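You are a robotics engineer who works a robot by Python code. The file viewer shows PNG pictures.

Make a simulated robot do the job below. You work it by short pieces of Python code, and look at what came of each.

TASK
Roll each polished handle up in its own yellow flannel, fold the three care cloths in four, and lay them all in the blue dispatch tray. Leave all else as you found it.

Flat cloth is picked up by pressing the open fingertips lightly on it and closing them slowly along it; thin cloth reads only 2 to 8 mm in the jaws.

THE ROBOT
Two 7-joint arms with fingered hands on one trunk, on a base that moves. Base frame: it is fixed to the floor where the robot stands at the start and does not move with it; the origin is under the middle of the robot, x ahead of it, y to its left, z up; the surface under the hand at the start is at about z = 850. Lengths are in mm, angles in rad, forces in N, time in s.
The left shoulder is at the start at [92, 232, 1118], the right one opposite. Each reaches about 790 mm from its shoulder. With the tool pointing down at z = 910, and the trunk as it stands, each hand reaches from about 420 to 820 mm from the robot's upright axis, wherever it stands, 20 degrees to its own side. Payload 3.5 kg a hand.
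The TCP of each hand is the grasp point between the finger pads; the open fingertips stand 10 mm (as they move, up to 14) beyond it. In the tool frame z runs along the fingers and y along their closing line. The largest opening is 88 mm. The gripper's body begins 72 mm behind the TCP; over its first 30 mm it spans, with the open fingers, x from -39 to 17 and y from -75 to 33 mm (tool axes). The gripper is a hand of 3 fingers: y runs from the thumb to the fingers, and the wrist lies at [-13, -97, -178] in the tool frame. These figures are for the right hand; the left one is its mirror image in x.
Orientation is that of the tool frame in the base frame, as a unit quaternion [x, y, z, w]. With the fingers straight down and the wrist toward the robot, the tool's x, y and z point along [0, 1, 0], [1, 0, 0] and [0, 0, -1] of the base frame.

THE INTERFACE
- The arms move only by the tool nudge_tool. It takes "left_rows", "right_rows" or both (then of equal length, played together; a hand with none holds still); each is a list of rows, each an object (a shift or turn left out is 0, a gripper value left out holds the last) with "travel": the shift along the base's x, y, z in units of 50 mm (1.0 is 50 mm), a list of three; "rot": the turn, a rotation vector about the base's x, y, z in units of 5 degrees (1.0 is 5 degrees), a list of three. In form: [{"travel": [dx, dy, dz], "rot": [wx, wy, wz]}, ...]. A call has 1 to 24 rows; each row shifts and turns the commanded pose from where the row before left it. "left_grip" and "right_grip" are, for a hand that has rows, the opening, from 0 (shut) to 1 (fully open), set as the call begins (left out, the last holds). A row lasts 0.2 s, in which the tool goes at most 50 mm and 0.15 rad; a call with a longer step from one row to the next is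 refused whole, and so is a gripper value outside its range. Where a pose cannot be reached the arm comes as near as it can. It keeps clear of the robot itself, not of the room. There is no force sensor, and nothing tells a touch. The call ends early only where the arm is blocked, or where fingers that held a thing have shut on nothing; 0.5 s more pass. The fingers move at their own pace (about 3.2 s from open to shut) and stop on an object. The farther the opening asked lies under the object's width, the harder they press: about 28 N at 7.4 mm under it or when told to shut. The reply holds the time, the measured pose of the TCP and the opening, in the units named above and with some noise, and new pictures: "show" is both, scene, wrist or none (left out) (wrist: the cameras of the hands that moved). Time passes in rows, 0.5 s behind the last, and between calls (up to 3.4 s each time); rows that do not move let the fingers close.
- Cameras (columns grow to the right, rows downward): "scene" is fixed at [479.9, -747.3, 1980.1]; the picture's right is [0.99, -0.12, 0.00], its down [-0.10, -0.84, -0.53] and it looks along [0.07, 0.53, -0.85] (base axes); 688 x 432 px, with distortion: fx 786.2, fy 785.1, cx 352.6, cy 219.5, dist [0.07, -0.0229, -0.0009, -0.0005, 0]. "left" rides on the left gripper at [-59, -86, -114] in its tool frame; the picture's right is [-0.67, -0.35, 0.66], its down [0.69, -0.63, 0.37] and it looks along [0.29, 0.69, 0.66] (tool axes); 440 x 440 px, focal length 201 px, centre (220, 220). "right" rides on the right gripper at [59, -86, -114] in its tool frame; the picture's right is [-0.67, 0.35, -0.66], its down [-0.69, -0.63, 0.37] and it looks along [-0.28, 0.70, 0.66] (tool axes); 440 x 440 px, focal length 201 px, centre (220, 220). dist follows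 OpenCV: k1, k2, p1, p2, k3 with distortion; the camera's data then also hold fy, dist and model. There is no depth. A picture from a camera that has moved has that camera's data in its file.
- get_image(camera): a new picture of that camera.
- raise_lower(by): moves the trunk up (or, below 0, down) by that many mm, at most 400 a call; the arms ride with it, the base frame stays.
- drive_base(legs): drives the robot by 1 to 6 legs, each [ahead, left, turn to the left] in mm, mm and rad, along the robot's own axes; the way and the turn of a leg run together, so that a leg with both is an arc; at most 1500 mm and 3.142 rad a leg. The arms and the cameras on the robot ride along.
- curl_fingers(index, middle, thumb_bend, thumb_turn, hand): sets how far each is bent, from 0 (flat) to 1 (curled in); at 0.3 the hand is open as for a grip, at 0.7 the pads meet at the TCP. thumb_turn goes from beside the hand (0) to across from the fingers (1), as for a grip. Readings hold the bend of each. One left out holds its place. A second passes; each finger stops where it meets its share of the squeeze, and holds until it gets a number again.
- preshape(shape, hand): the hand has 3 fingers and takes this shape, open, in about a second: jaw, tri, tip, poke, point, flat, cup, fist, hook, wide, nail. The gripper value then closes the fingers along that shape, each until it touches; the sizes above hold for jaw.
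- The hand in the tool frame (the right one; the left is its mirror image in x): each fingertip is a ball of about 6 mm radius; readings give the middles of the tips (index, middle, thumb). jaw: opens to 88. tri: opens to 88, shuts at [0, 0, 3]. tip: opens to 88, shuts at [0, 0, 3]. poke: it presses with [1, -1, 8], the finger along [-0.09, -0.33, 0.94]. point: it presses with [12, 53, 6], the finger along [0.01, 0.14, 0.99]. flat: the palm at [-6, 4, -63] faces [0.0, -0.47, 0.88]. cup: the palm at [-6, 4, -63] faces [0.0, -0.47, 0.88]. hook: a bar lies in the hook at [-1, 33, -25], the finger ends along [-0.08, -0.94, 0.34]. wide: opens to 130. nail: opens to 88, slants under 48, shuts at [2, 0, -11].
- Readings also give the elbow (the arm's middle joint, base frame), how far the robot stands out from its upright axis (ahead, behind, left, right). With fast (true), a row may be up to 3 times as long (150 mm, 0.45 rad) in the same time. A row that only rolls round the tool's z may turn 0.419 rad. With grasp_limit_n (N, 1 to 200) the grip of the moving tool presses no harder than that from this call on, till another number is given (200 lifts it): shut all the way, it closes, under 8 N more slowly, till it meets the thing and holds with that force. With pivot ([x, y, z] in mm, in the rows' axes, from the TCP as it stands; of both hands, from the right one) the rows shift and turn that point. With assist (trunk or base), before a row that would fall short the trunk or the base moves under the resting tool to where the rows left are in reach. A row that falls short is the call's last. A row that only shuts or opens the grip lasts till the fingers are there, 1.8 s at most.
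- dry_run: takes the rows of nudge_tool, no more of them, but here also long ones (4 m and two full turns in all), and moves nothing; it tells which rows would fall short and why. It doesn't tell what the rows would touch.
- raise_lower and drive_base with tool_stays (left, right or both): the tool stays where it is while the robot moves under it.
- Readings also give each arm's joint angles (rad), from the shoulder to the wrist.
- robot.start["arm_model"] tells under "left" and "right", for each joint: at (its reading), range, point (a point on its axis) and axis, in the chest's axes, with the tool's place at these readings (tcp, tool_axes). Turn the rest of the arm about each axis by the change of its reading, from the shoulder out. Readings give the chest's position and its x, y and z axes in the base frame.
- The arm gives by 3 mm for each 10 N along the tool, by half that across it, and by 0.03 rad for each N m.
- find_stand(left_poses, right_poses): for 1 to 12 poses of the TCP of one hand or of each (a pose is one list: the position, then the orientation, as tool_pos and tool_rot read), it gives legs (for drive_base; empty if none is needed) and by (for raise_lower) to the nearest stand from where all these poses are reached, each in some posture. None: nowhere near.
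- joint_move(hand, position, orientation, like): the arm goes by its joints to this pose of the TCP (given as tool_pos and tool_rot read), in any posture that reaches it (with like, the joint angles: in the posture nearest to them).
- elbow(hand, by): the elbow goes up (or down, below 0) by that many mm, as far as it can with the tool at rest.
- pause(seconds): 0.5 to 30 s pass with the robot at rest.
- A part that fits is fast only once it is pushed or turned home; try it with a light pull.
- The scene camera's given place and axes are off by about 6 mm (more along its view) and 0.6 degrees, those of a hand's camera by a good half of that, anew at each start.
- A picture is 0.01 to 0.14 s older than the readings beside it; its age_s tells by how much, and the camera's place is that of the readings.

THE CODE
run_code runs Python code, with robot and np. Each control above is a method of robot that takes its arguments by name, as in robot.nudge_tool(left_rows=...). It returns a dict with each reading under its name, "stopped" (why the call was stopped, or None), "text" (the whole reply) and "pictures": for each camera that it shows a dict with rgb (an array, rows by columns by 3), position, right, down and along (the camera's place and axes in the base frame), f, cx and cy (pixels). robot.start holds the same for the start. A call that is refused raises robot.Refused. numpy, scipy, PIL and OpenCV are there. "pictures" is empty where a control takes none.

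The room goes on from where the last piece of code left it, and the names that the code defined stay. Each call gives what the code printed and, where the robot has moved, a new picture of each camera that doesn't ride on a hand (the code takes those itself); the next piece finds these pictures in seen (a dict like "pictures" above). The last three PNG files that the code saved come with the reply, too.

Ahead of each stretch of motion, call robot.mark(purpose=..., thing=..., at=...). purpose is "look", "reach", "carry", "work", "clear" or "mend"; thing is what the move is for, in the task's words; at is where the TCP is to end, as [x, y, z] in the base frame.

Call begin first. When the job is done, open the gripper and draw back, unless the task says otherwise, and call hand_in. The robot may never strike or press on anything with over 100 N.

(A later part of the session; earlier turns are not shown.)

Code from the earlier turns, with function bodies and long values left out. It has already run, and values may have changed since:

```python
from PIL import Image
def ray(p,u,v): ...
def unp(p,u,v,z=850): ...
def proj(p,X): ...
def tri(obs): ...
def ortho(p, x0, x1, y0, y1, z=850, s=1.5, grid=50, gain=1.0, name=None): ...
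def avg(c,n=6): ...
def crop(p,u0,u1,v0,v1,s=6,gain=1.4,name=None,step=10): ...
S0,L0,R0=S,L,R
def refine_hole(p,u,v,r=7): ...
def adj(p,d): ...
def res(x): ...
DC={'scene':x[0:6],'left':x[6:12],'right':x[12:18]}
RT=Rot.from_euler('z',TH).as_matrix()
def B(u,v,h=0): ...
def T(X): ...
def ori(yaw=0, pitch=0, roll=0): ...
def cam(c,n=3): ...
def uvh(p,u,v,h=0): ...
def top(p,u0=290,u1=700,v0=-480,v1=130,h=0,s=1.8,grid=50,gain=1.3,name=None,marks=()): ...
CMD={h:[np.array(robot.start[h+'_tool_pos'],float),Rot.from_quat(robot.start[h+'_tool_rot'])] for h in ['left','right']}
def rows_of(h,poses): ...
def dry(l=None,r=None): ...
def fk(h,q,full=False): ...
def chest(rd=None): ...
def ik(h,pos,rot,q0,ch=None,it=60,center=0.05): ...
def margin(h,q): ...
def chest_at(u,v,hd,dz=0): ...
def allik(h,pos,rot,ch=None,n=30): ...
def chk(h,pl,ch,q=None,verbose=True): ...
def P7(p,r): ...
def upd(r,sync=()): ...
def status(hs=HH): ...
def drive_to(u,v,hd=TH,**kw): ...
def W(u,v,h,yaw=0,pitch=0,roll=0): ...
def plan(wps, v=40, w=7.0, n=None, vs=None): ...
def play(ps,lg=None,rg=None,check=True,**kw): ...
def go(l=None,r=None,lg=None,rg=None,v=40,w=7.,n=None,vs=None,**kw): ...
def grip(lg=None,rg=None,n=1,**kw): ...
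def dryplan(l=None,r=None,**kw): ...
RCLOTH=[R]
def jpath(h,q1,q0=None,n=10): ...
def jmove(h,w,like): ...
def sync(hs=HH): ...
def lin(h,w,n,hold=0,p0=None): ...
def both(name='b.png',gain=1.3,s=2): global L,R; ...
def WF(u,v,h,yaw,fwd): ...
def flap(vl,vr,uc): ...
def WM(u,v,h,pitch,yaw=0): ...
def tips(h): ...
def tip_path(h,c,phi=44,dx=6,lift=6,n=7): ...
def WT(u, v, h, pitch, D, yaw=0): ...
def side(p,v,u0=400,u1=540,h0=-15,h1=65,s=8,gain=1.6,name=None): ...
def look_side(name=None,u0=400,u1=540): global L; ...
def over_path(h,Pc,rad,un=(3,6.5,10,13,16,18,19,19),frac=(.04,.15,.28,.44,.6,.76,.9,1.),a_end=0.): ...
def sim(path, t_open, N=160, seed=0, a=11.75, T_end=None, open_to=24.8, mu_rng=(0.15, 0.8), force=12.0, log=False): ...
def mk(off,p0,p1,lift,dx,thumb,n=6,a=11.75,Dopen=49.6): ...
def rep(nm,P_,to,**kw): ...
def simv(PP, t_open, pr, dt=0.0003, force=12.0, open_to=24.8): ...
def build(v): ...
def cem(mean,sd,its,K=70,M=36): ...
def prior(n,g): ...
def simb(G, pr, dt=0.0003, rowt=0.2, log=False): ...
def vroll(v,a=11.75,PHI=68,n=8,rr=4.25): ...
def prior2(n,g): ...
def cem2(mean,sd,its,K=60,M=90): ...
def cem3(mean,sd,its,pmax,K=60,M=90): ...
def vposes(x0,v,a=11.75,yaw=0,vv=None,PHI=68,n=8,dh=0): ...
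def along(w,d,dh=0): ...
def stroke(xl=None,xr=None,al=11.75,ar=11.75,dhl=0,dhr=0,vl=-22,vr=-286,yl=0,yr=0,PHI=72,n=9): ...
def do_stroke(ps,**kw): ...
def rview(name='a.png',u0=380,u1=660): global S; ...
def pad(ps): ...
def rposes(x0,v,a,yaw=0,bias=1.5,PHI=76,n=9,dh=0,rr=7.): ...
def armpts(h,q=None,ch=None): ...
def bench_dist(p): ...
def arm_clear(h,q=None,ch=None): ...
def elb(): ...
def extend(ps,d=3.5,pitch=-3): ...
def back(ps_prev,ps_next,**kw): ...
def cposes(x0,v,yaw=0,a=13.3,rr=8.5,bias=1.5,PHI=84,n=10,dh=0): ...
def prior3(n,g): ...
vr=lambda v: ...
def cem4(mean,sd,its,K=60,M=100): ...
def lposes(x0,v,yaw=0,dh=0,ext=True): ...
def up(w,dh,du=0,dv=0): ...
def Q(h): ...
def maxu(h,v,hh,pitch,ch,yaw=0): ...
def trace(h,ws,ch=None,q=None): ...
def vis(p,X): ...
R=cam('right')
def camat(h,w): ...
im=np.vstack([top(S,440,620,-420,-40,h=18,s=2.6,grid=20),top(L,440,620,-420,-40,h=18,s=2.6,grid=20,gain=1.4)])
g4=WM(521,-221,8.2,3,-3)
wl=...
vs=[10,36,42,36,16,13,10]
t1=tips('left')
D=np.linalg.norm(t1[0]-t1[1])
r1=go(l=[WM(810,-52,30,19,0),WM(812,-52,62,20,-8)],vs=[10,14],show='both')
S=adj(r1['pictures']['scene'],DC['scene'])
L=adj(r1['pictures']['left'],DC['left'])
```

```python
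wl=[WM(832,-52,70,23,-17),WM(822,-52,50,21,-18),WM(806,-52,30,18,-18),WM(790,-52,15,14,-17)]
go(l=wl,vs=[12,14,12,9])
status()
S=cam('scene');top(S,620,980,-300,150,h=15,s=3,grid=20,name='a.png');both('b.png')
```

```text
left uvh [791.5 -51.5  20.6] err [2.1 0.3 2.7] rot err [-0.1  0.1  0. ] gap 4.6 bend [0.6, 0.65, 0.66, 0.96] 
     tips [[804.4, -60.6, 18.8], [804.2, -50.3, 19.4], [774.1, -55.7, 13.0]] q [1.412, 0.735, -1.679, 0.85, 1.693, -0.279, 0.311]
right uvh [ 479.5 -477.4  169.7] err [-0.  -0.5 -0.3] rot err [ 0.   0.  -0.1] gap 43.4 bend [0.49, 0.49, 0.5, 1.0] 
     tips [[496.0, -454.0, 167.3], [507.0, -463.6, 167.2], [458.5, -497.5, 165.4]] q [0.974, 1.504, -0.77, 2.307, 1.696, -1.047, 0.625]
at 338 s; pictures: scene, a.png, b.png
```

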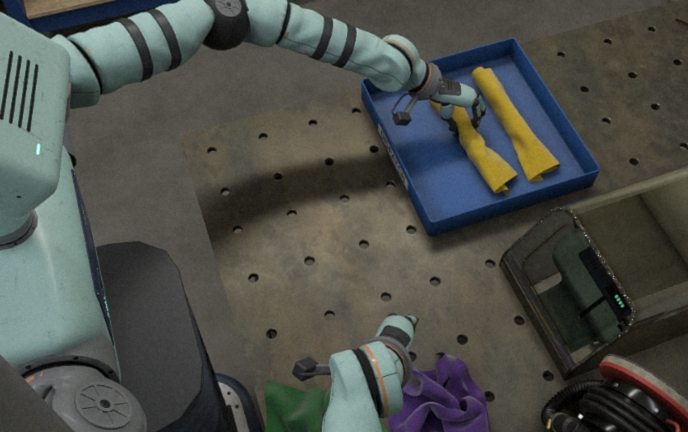

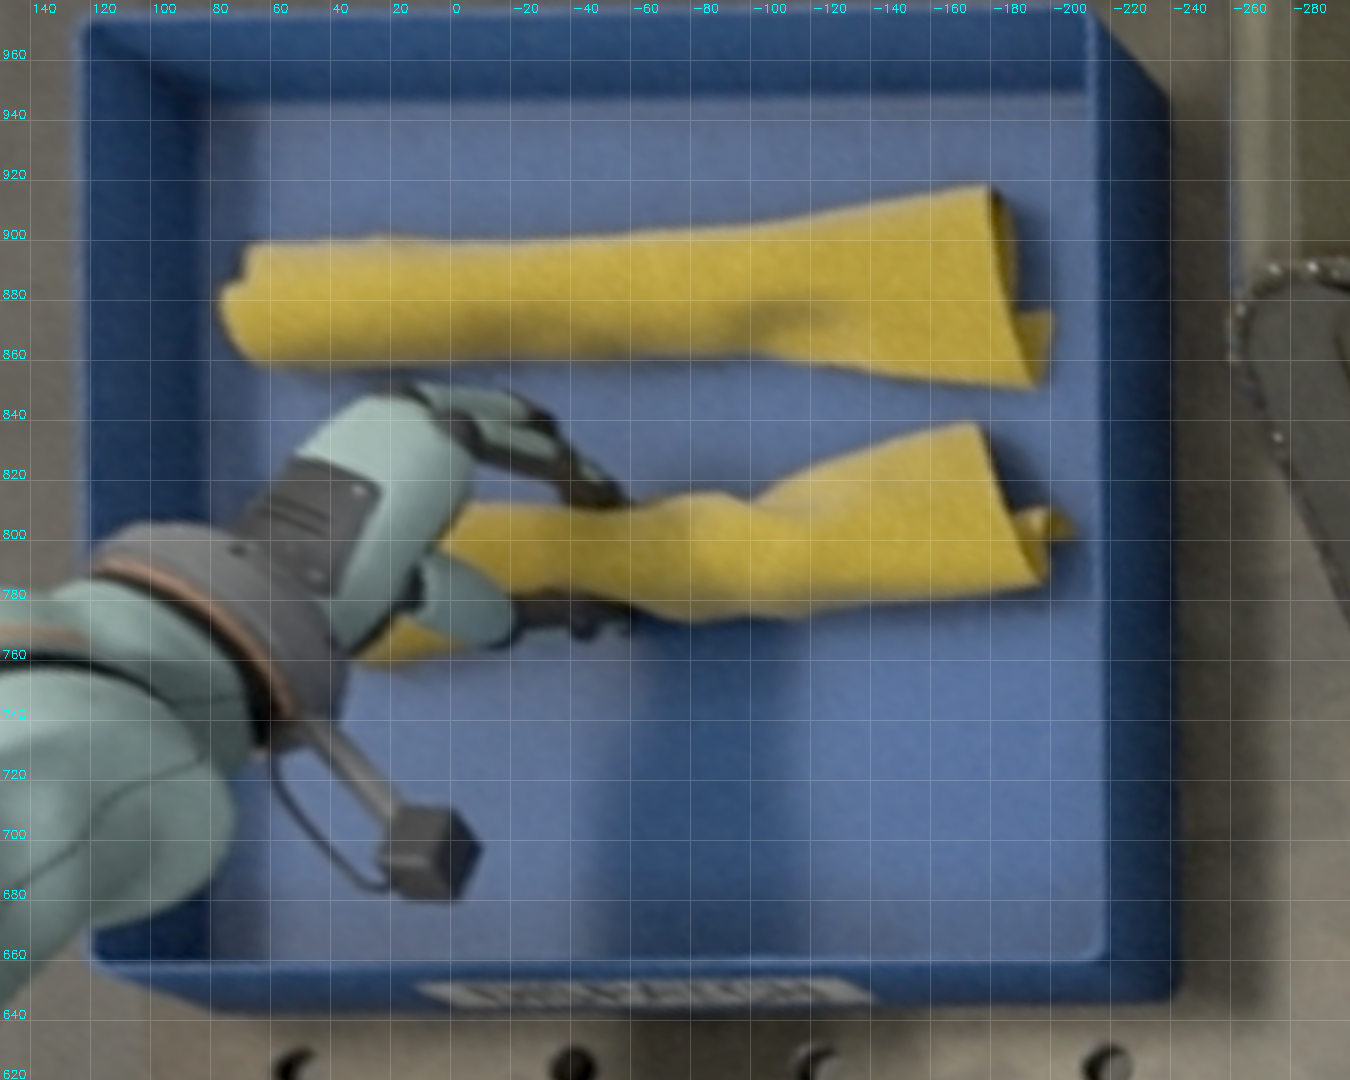

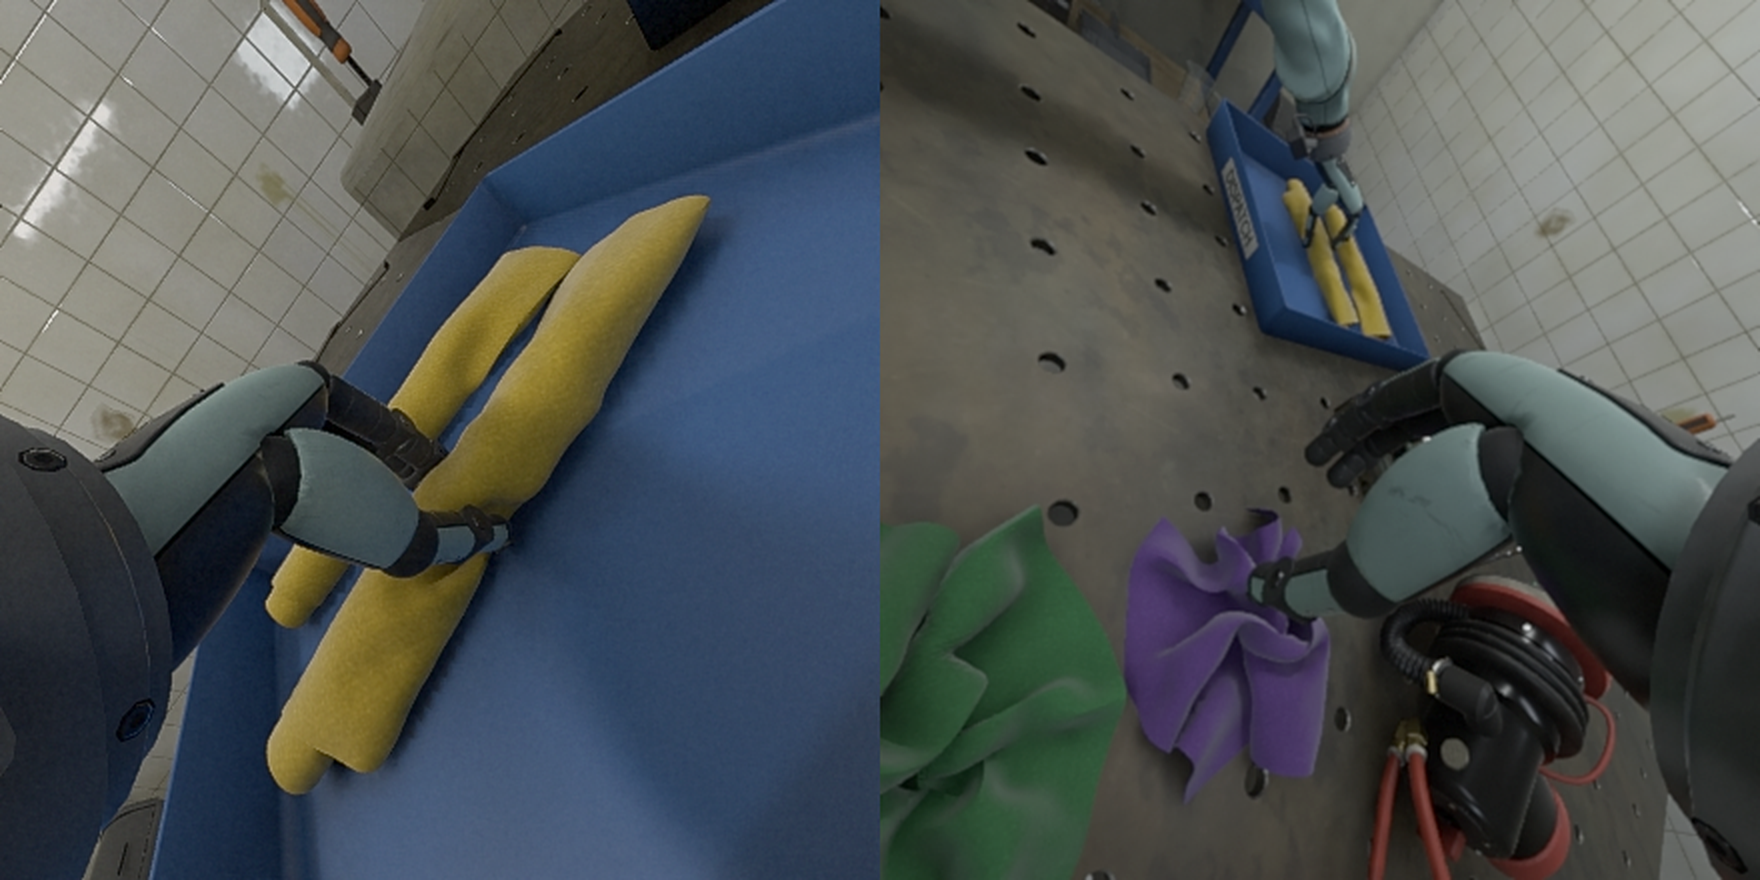

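```python
wl=[WM(810,-52,16.5,17,-23)]
dryplan(l=wl,v=6)
go(l=wl,v=6)
status()
robot.mark(purpose='clear',thing='rolled flannel 2',at=B(600,-100,190).tolist())
w0=tuple(CMD['left'])
play({'left':[up(w0,.5),up(w0,1.5),up(w0,3),up(w0,4),up(w0,5)]},lg=38)
go(l=[WM(804,-52,52,17,-22),WM(760,-55,120,17,-25)],vs=[13,28])
status();elb()
S=cam('scene');top(S,620,980,-300,150,h=15,s=3,grid=20,name='a.png');both('b.png')
```

```text
5 rows: ['every row is in reach', 'left fingertips at the last pose, as now bent (base frame): [[815.0, 122.0, 869.0], [813.0, 132.0, 869.0], [785.0, 123.0, 860.0]]']
left uvh [809.2 -52.1  20.8] err [-0.  -0.4  1.4] rot err [-0.2  0.5  0.1] gap 4.6 bend [0.61, 0.65, 0.66, 0.95] 
     tips [[820.2, -62.1, 19.8], [820.3, -52.0, 19.6], [791.3, -55.5, 12.6]] q [1.274, 0.607, -1.232, 0.571, 2.033, -0.457, -0.398]
right uvh [ 479.1 -477.1  170.1] err [-0.4 -0.2  0.1] rot err [-0.1 -0.1 -0. ] gap 43.4 bend [0.49, 0.49, 0.5, 1.0] 
     tips [[495.6, -453.7, 167.7], [506.7, -463.2, 167.7], [458.2, -497.3, 165.8]] q [0.974, 1.503, -0.77, 2.306, 1.698, -1.047, 0.625]
left uvh [759.1 -54.7 123. ] err [-0.1 -0.1  0.1] rot err [-0.3 -0.1 -0.3] gap 38.8 bend [0.53, 0.53, 0.52, 1.0] 
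     tips [[779.5, -69.7, 127.6], [785.2, -57.6, 126.8], [736.8, -45.2, 112.1]] q [1.546, 1.021, -1.635, 1.257, 1.669, -0.347, 0.328]
right uvh [ 479.8 -476.7  169.9] err [ 0.3  0.1 -0.1] rot err [0. 0. 0.] gap 43.4 bend [0.49, 0.49, 0.5, 1.0] 
     tips [[496.3, -453.3, 167.5], [507.3, -462.9, 167.4], [458.9, -496.9, 165.6]] q [0.976, 1.506, -0.768, 2.307, 1.7, -1.047, 0.625]
elbows [array([379., 129., 354.]), array([ 240., -792.,  344.])] [267, 345]
at 347 s; pictures: scene, a.png, b.png
```

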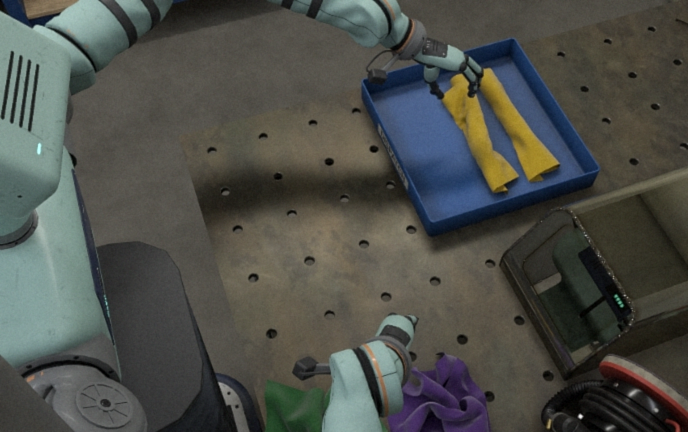

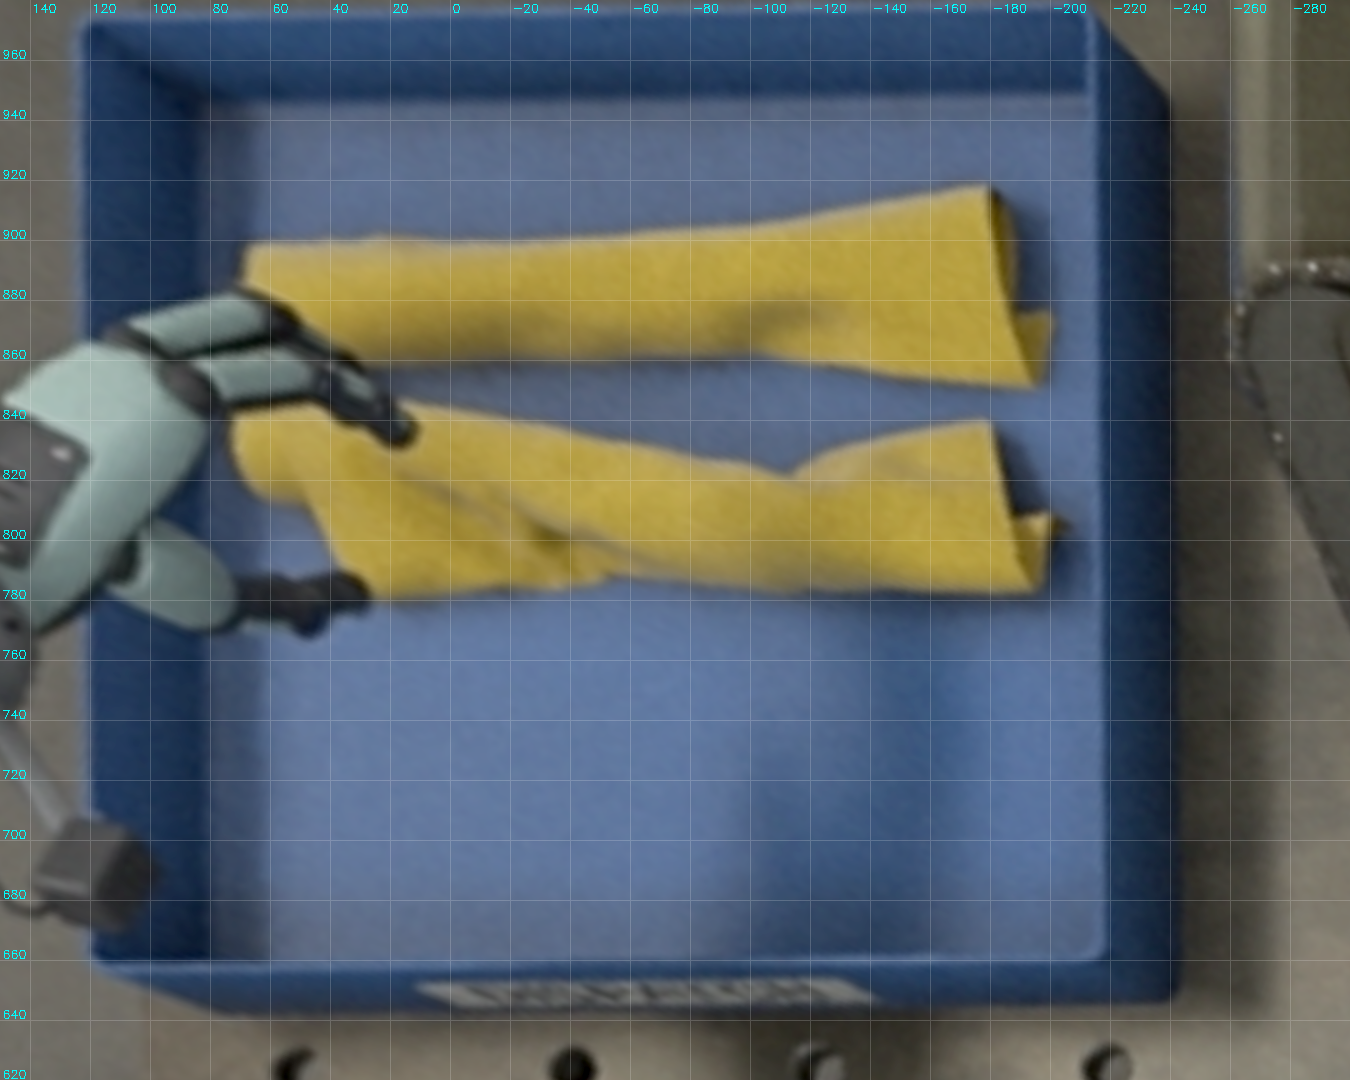

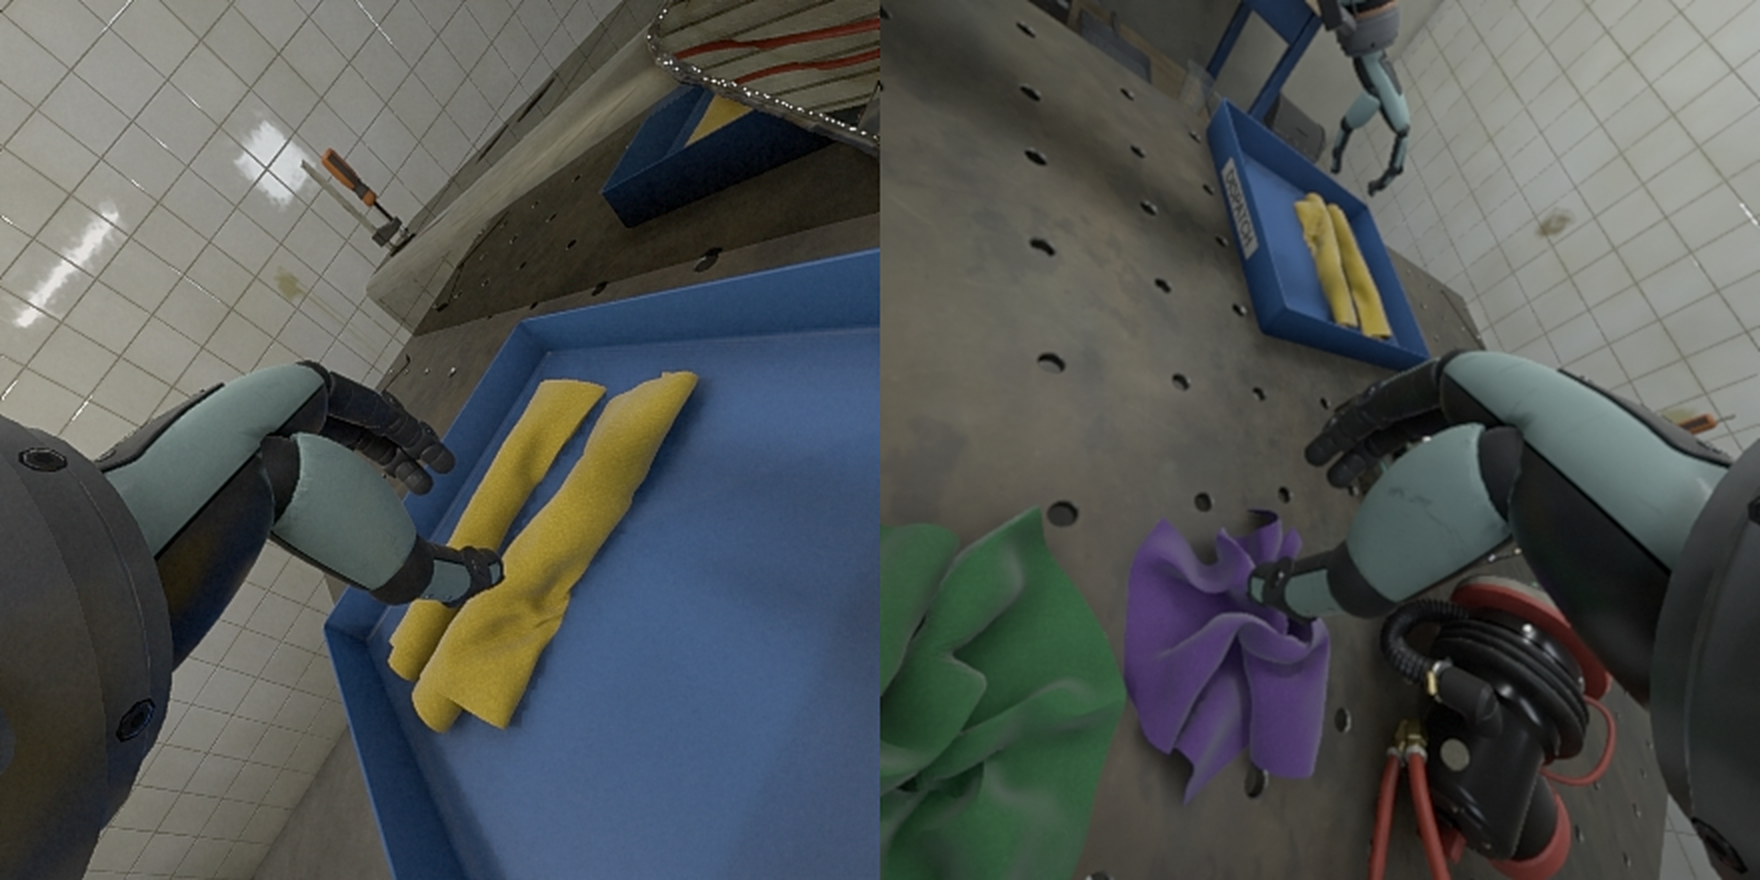

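```python
g5=WM(813,-50,14.2,13,-7)
robot.mark(purpose='mend',thing='rolled flannel 2: tuck the flap under again',at=g5[0].tolist())
wl=[WM(814,-50,30,16,-7),WM(832,-51,72,23,-4),WM(823,-52,50,21,-3),WM(808,-52,30,18,-2),WM(792,-52,15.5,14,-2)];vs=[10,16,14,12,9]
dryplan(l=[up(g5,45,-6),g5]+wl)
go(l=[up(g5,45,-6),g5],vs=[28,12],lg=42)
grip(lg=0,n=5,grasp_limit_n=200)
t1=tips('left');D=np.linalg.norm(t1[0]-t1[1]);print(np.round(t1,1),D)
assert 28<D<40
go(l=wl,vs=vs)
status()
S=cam('scene');top(S,620,980,-300,150,h=15,s=3,grid=20,name='a.png');both('b.png')
```

```text
9 rows: ['every row is in reach', 'left fingertips at the last pose, as now bent (base frame): [[809.0, 125.0, 871.0], [807.0, 138.0, 871.0], [760.0, 120.0, 859.0]]']
[[822.8 -51.5  17.6]
 [791.9 -48.   10.4]] 31.95289501750965
left uvh [791.9 -52.   21.5] err [ 0.6 -0.1  3.1] rot err [ 0.2 -0.1 -0.1] gap 0.2 bend [0.66, 0.69, 0.68, 1.0] 
     tips [[799.1, -58.2, 18.9], [800.1, -40.5, 19.8], [769.4, -49.1, 11.8]] q [1.438, 0.723, -1.693, 0.955, 0.988, -0.508, 1.307]
right uvh [ 479.  -477.4  170. ] err [-0.4 -0.5  0. ] rot err [ 0.   0.  -0.1] gap 43.4 bend [0.49, 0.49, 0.5, 1.0] 
     tips [[495.6, -454.0, 167.6], [506.6, -463.6, 167.5], [458.1, -497.5, 165.7]] q [0.974, 1.506, -0.77, 2.307, 1.698, -1.047, 0.625]
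at 354 s; pictures: scene, a.png, b.png
```

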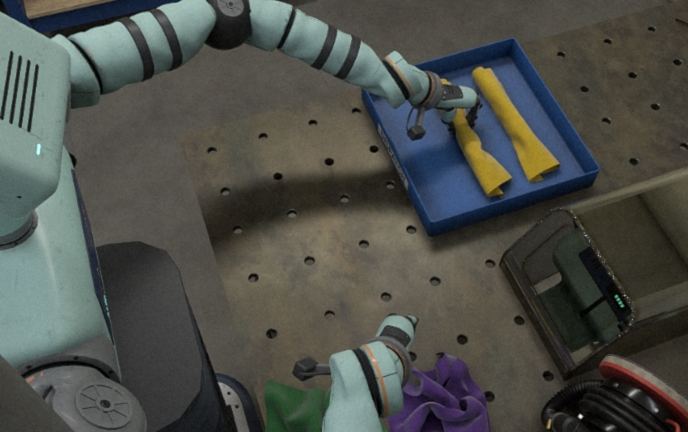

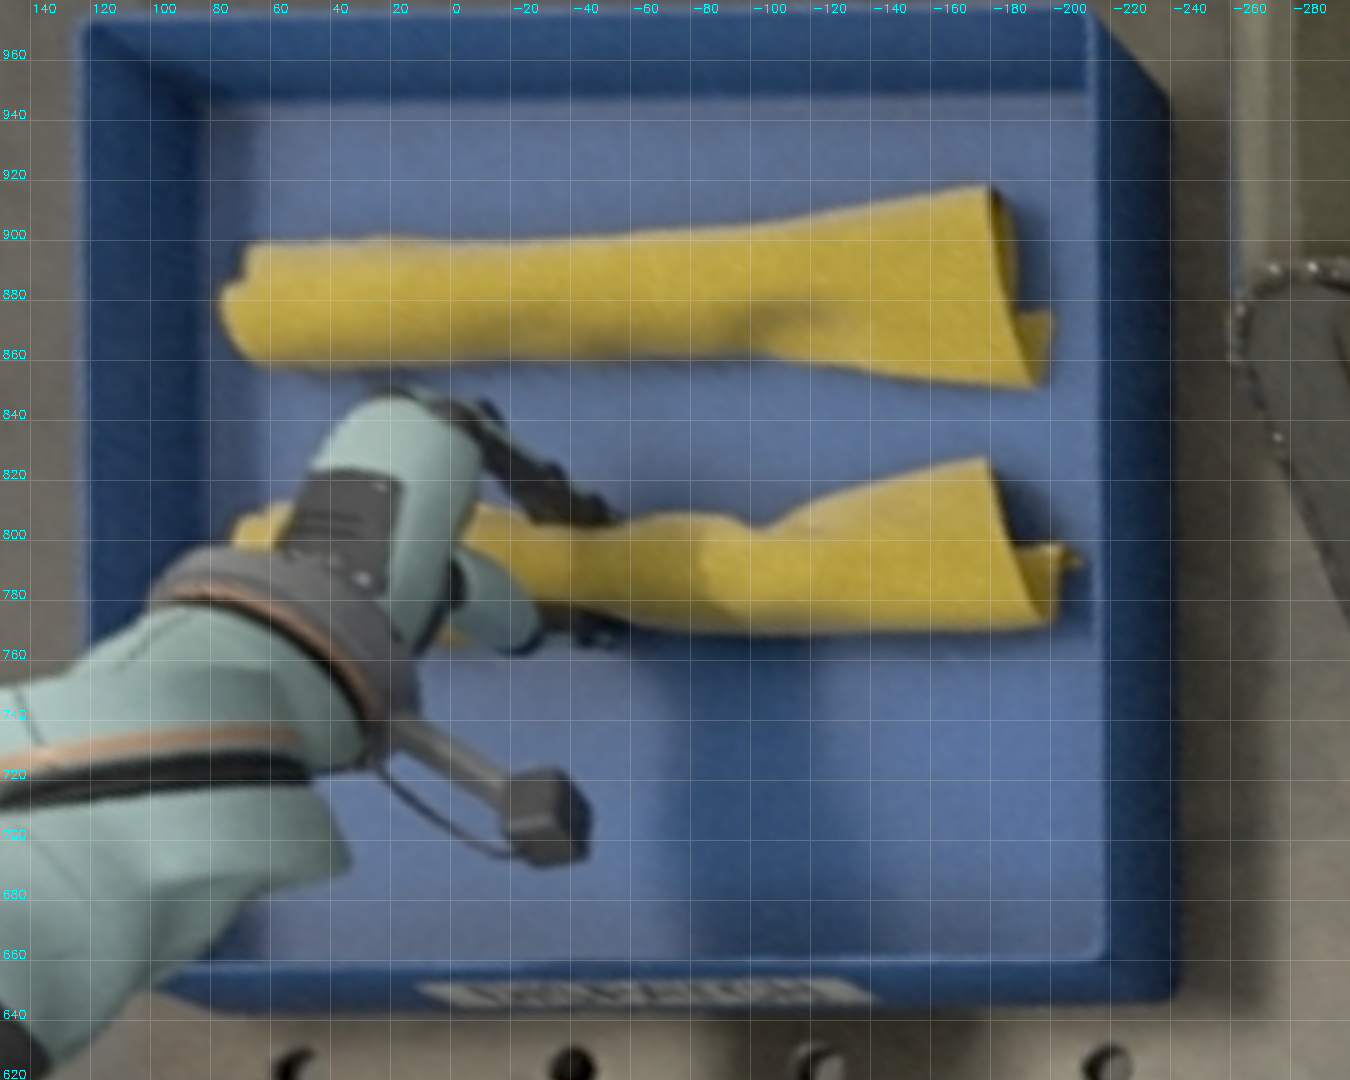

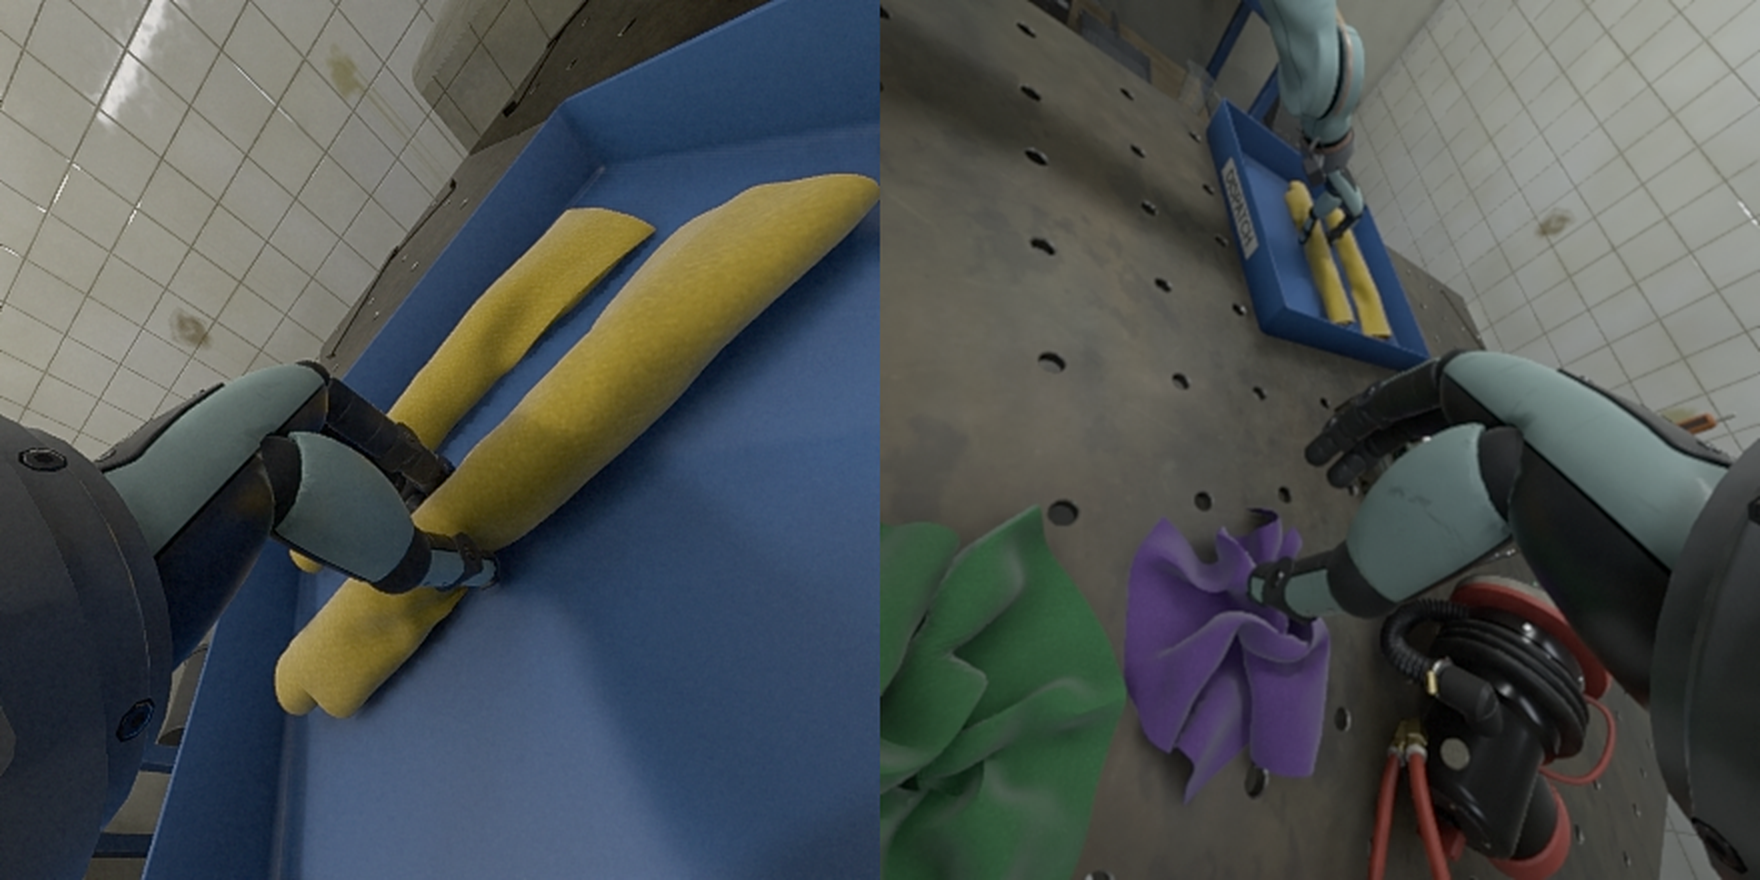

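```python
robot.mark(purpose='clear',thing='rolled flannel 2',at=B(740,-60,125).tolist())
w0=tuple(CMD['left'])
play({'left':[up(w0,.5,-1),up(w0,1.5,-2),up(w0,3,-4),up(w0,4,-5),up(w0,5,-5)]},lg=38)
robot.mark(purpose='look',thing='the obstacle beside the right arm, on the way to the care cloths',at=B(520,-230,170).tolist())
wl=[WM(783,-52,54,14,-3),W(730,-70,125,-18,16),W(610,-150,165,-60,26),W(510,-230,170,-100,38)];vs=[13,30,40,40]
dryplan(l=wl,vs=vs,w=8)
go(l=wl,vs=vs,w=8)
status();elb()
S=cam('scene');top(S,620,980,-300,150,h=15,s=3,grid=20,name='a.png');L=cam('left',5);crop(L,0,440,0,440,s=3,gain=1.6,name='b.png',step=40)
```

```text
19 rows: ['every row is in reach', 'left fingertips at the last pose, as now bent (base frame): [[545.0, -133.0, 1033.0], [559.0, -132.0, 1033.0], [548.0, -92.0, 1002.0]]']
left uvh [ 510.5 -229.6  170. ] err [0.5 0.4 0. ] rot err [-0.1  0.2 -0.2] gap 38.2 bend [0.52, 0.53, 0.54, 1.0] 
     tips [[501.8, -249.9, 182.8], [515.7, -252.1, 183.2], [514.2, -211.3, 151.8]] q [1.89, 0.99, -2.15, 1.688, 0.291, 1.056, 0.611]
right uvh [ 479.5 -477.1  169.9] err [ 0.1 -0.2 -0.1] rot err [ 0.   0.  -0.1] gap 43.4 bend [0.49, 0.49, 0.5, 1.0] 
     tips [[496.0, -453.7, 167.5], [507.1, -463.3, 167.4], [458.6, -497.2, 165.6]] q [0.977, 1.508, -0.768, 2.307, 1.702, -1.049, 0.625]
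elbows [array([381., 102., 426.]), array([ 241., -792.,  344.])] [252, 345]
at 360 s; pictures: scene, a.png, b.png
```

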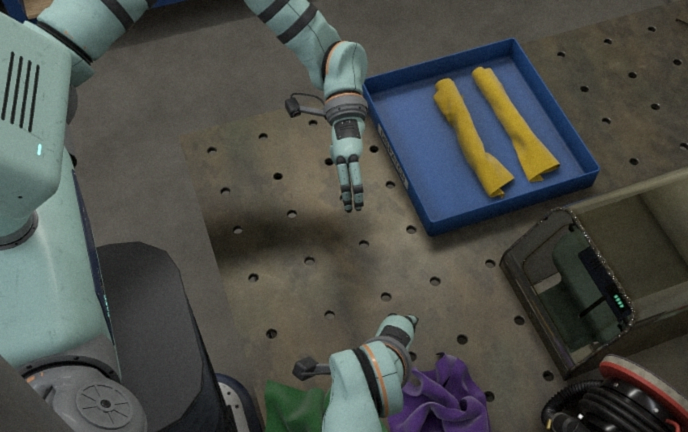

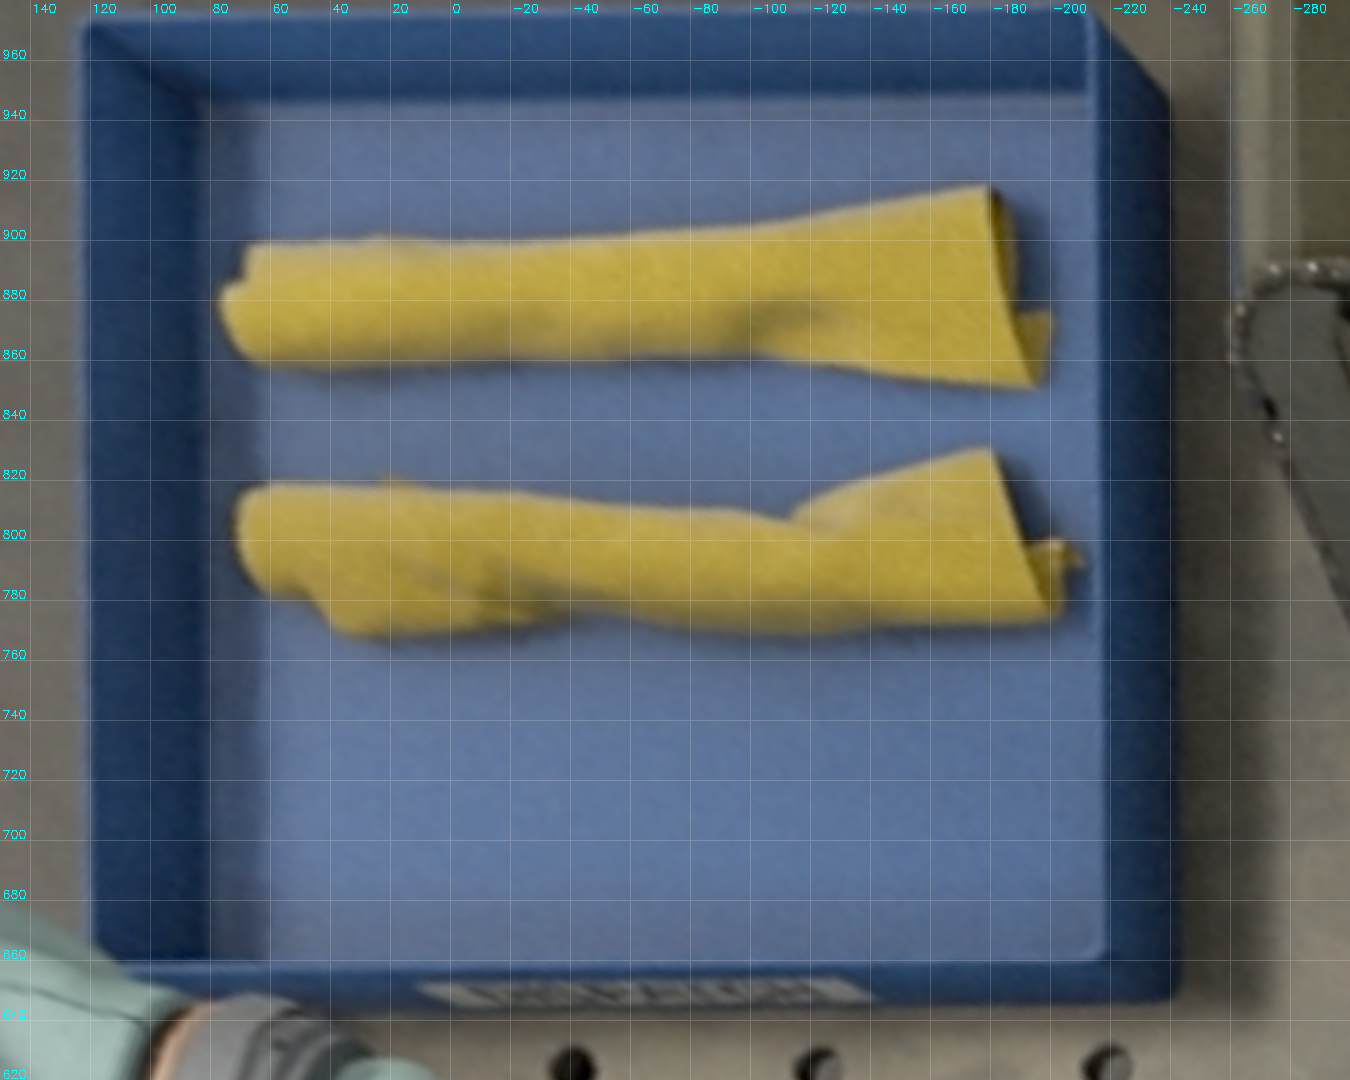

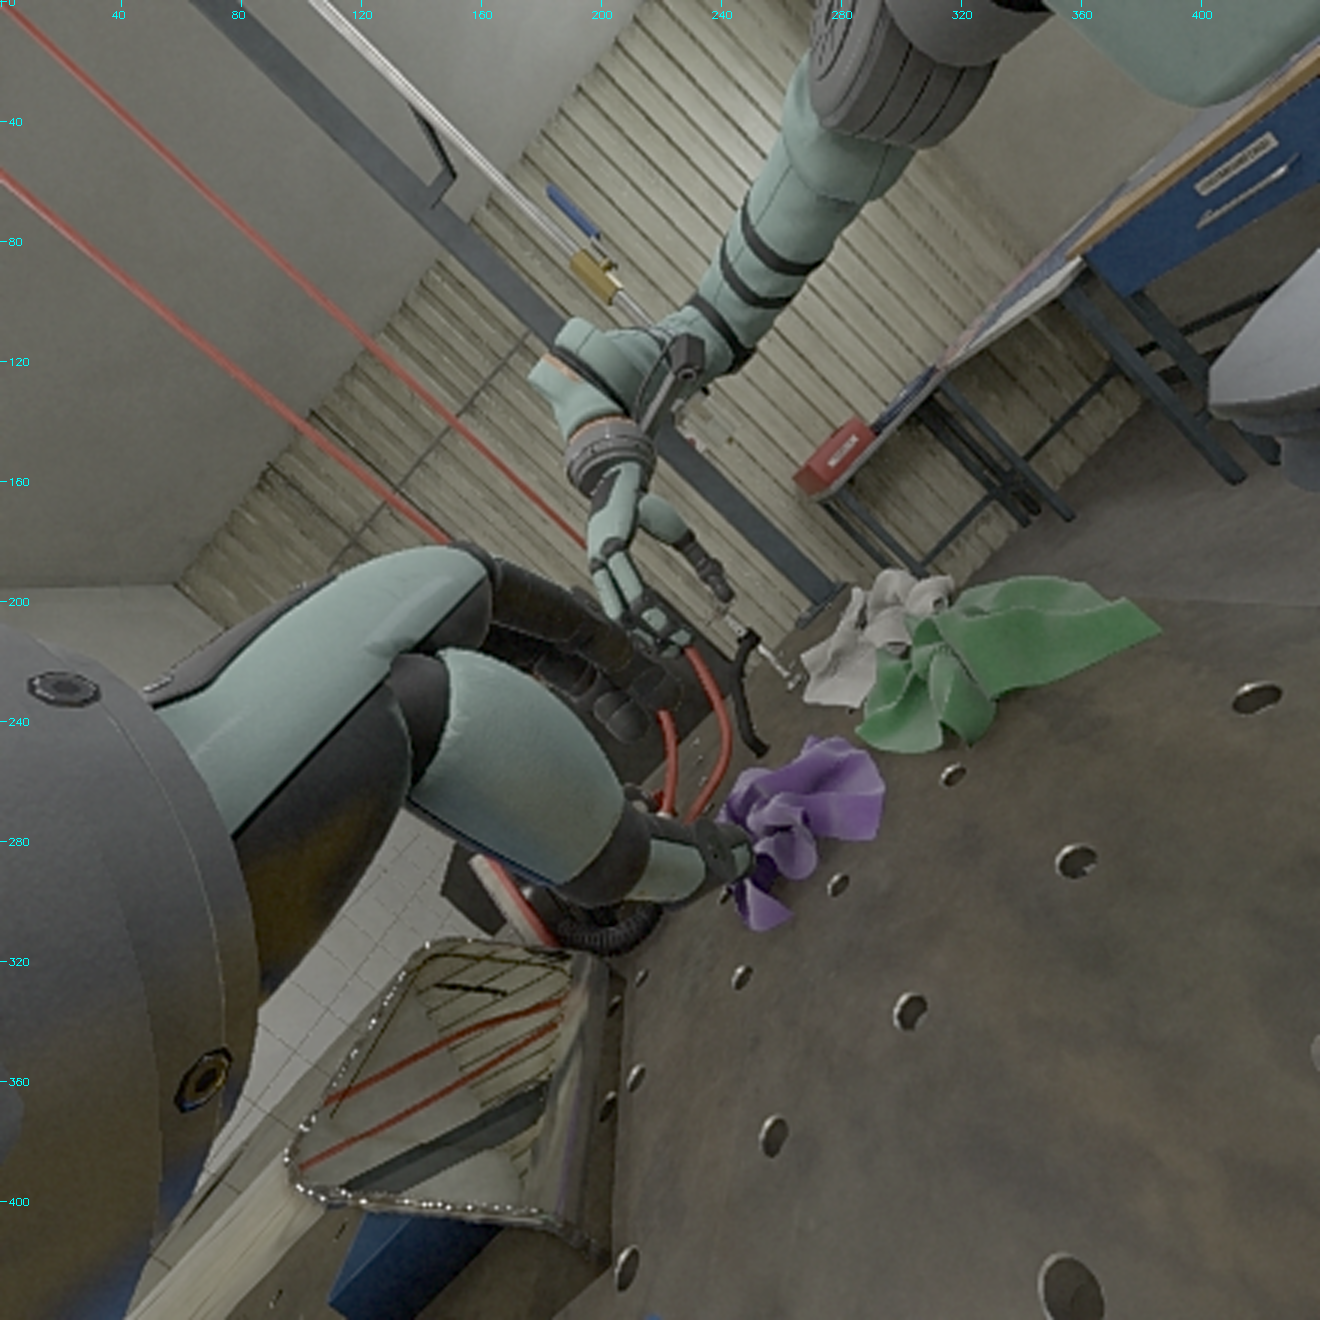

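```python
LP=L
def azl(p,u,v):
    o,d=ray(p,u,v);o=T(o);d=RT.T@d;return o,d
def inter(a,b):
    (o1,d1),(o2,d2)=a,b;s=np.linalg.solve(np.array([d1[:2],-d2[:2]]).T,o2[:2]-o1[:2]);return o1+d1*s[0]
sc=azl(S,37,393)
for nm,px in [('pipe top',(108,1)),('pipe mid',(160,53)),('valve',(198,92)),('lever tip',(183,63)),('lever root',(199,78)),('below',(215,108)),('bracket',(138,37)),('end?',(233,130)),('end2',(245,148))]:
    print(nm,inter(azl(LP,*px),sc).round())
print('post foot',[uvh(LP,*px,0).round() for px in [(265,210),(283,193),(272,205),(279,198)]],[uvh(R0,*px,0).round() for px in [(357,351),(367,404),(366,374),(370,397)]])
crop(LP,170,290,50,220,s=7,gain=1.8,name='a.png')
print(armpts('right')[0].round())
```

```text
pipe top [ 291. -810.  877.]
pipe mid [ 291. -810.  659.]
valve [ 293. -813.  490.]
lever tip [ 272. -776.  566.]
lever root [ 271. -773.  499.]
below [ 291. -810.  413.]
bracket [ 301. -827.  754.]
end? [ 298. -822.  321.]
end2 [ 308. -840.  249.]
post foot [array([  404., -1008.,     0.]), array([ 297., -988.,    0.]), array([ 370., -977.,    0.]), array([ 327., -975.,    0.])] [array([ 403., -960.,    0.]), array([ 308., -959.,    0.]), array([ 363., -987.,    0.]), array([ 322., -983.,    0.])]
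[[ 106. -448.  320.]
 [ 123. -513.  327.]
 [ 150. -599.  331.]
 [ 240. -792.  344.]
 [ 311. -727.  346.]
 [ 410. -560.  345.]
 [ 435. -535.  303.]]
at 360 s; pictures: a.png
```

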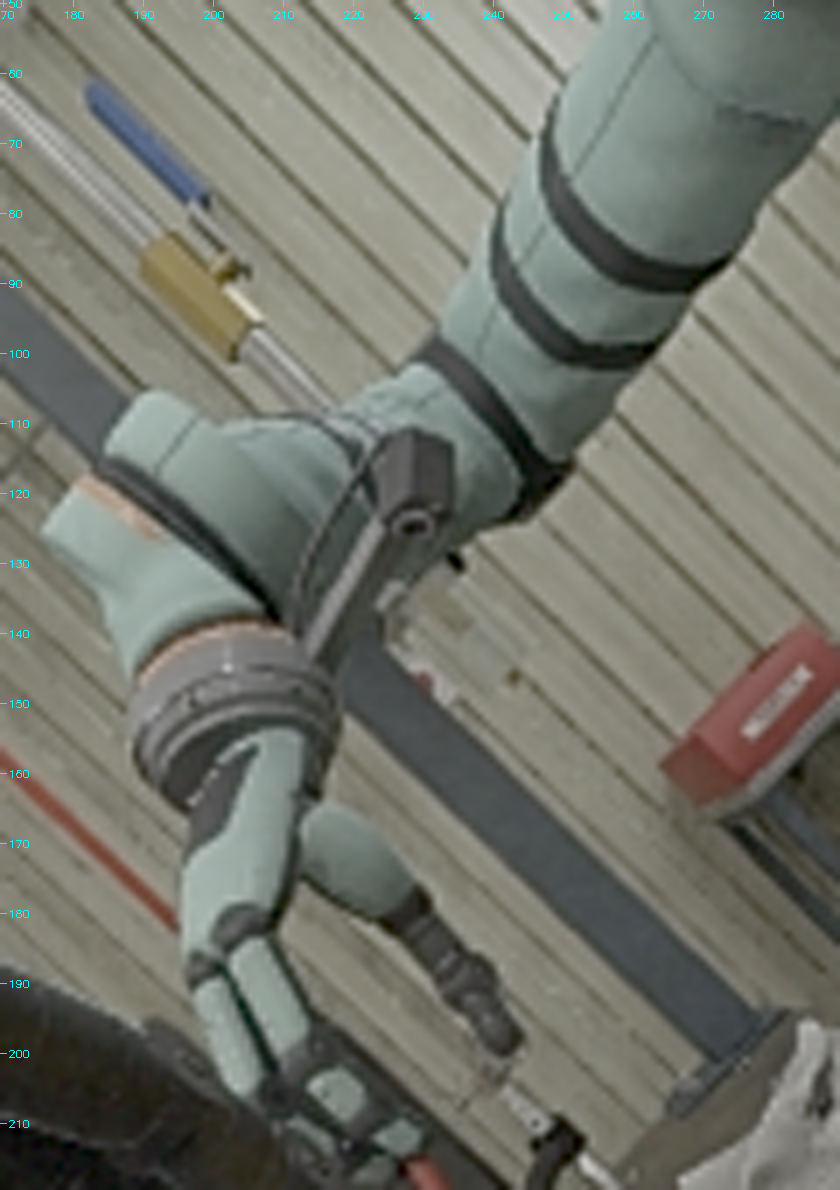

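```python
crop(LP,90,190,0,100,s=9,gain=1.8,name='a.png')
def at_v(p,px,v):
    o,d=azl(p,*px);return o+d*(v-o[1])/d[1]
for px in [(143,69),(145,66)]:
    X=at_v(LP,px,-985);print('on post',X.round(),[uvh(LP,*q,X[2]).round() for q in [(151,58),(139,38),(136,33)]])
print('post edges',[at_v(LP,px,-985).round() for px in [(62,0),(76,0),(272,201),(278,194)]])
for v in (-830,-870,-910): print(v,[at_v(LP,px,v).round() for px in [(198,92),(215,108),(234,130),(243,146),(250,150),(230,147),(183,63)]])
```

```text
on post [ 339. -985.  780.] [array([ 286., -981.,  780.]), array([ 291., -868.,  780.]), array([ 292., -845.,  780.])]
on post [ 325. -985.  782.] [array([ 286., -983.,  782.]), array([ 290., -870.,  782.]), array([ 291., -846.,  782.])]
post edges [array([ 368., -985., 1174.]), array([ 330., -985., 1134.]), array([ 356., -985.,   11.]), array([ 316., -985.,   14.])]
-830 [array([ 289., -830.,  496.]), array([ 286., -830.,  418.]), array([ 294., -830.,  320.]), array([ 311., -830.,  259.]), array([ 303., -830.,  231.]), array([ 345., -830.,  290.]), array([ 256., -830.,  595.])]
-870 [array([ 278., -870.,  512.]), array([ 276., -870.,  430.]), array([ 284., -870.,  326.]), array([ 302., -870.,  262.]), array([ 294., -870.,  232.]), array([ 338., -870.,  295.]), array([ 244., -870.,  615.])]
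-910 [array([ 268., -910.,  527.]), array([ 266., -910.,  441.]), array([ 274., -910.,  332.]), array([ 293., -910.,  264.]), array([ 285., -910.,  234.]), array([ 331., -910.,  299.]), array([ 232., -910.,  636.])]
at 360 s; pictures: a.png
```

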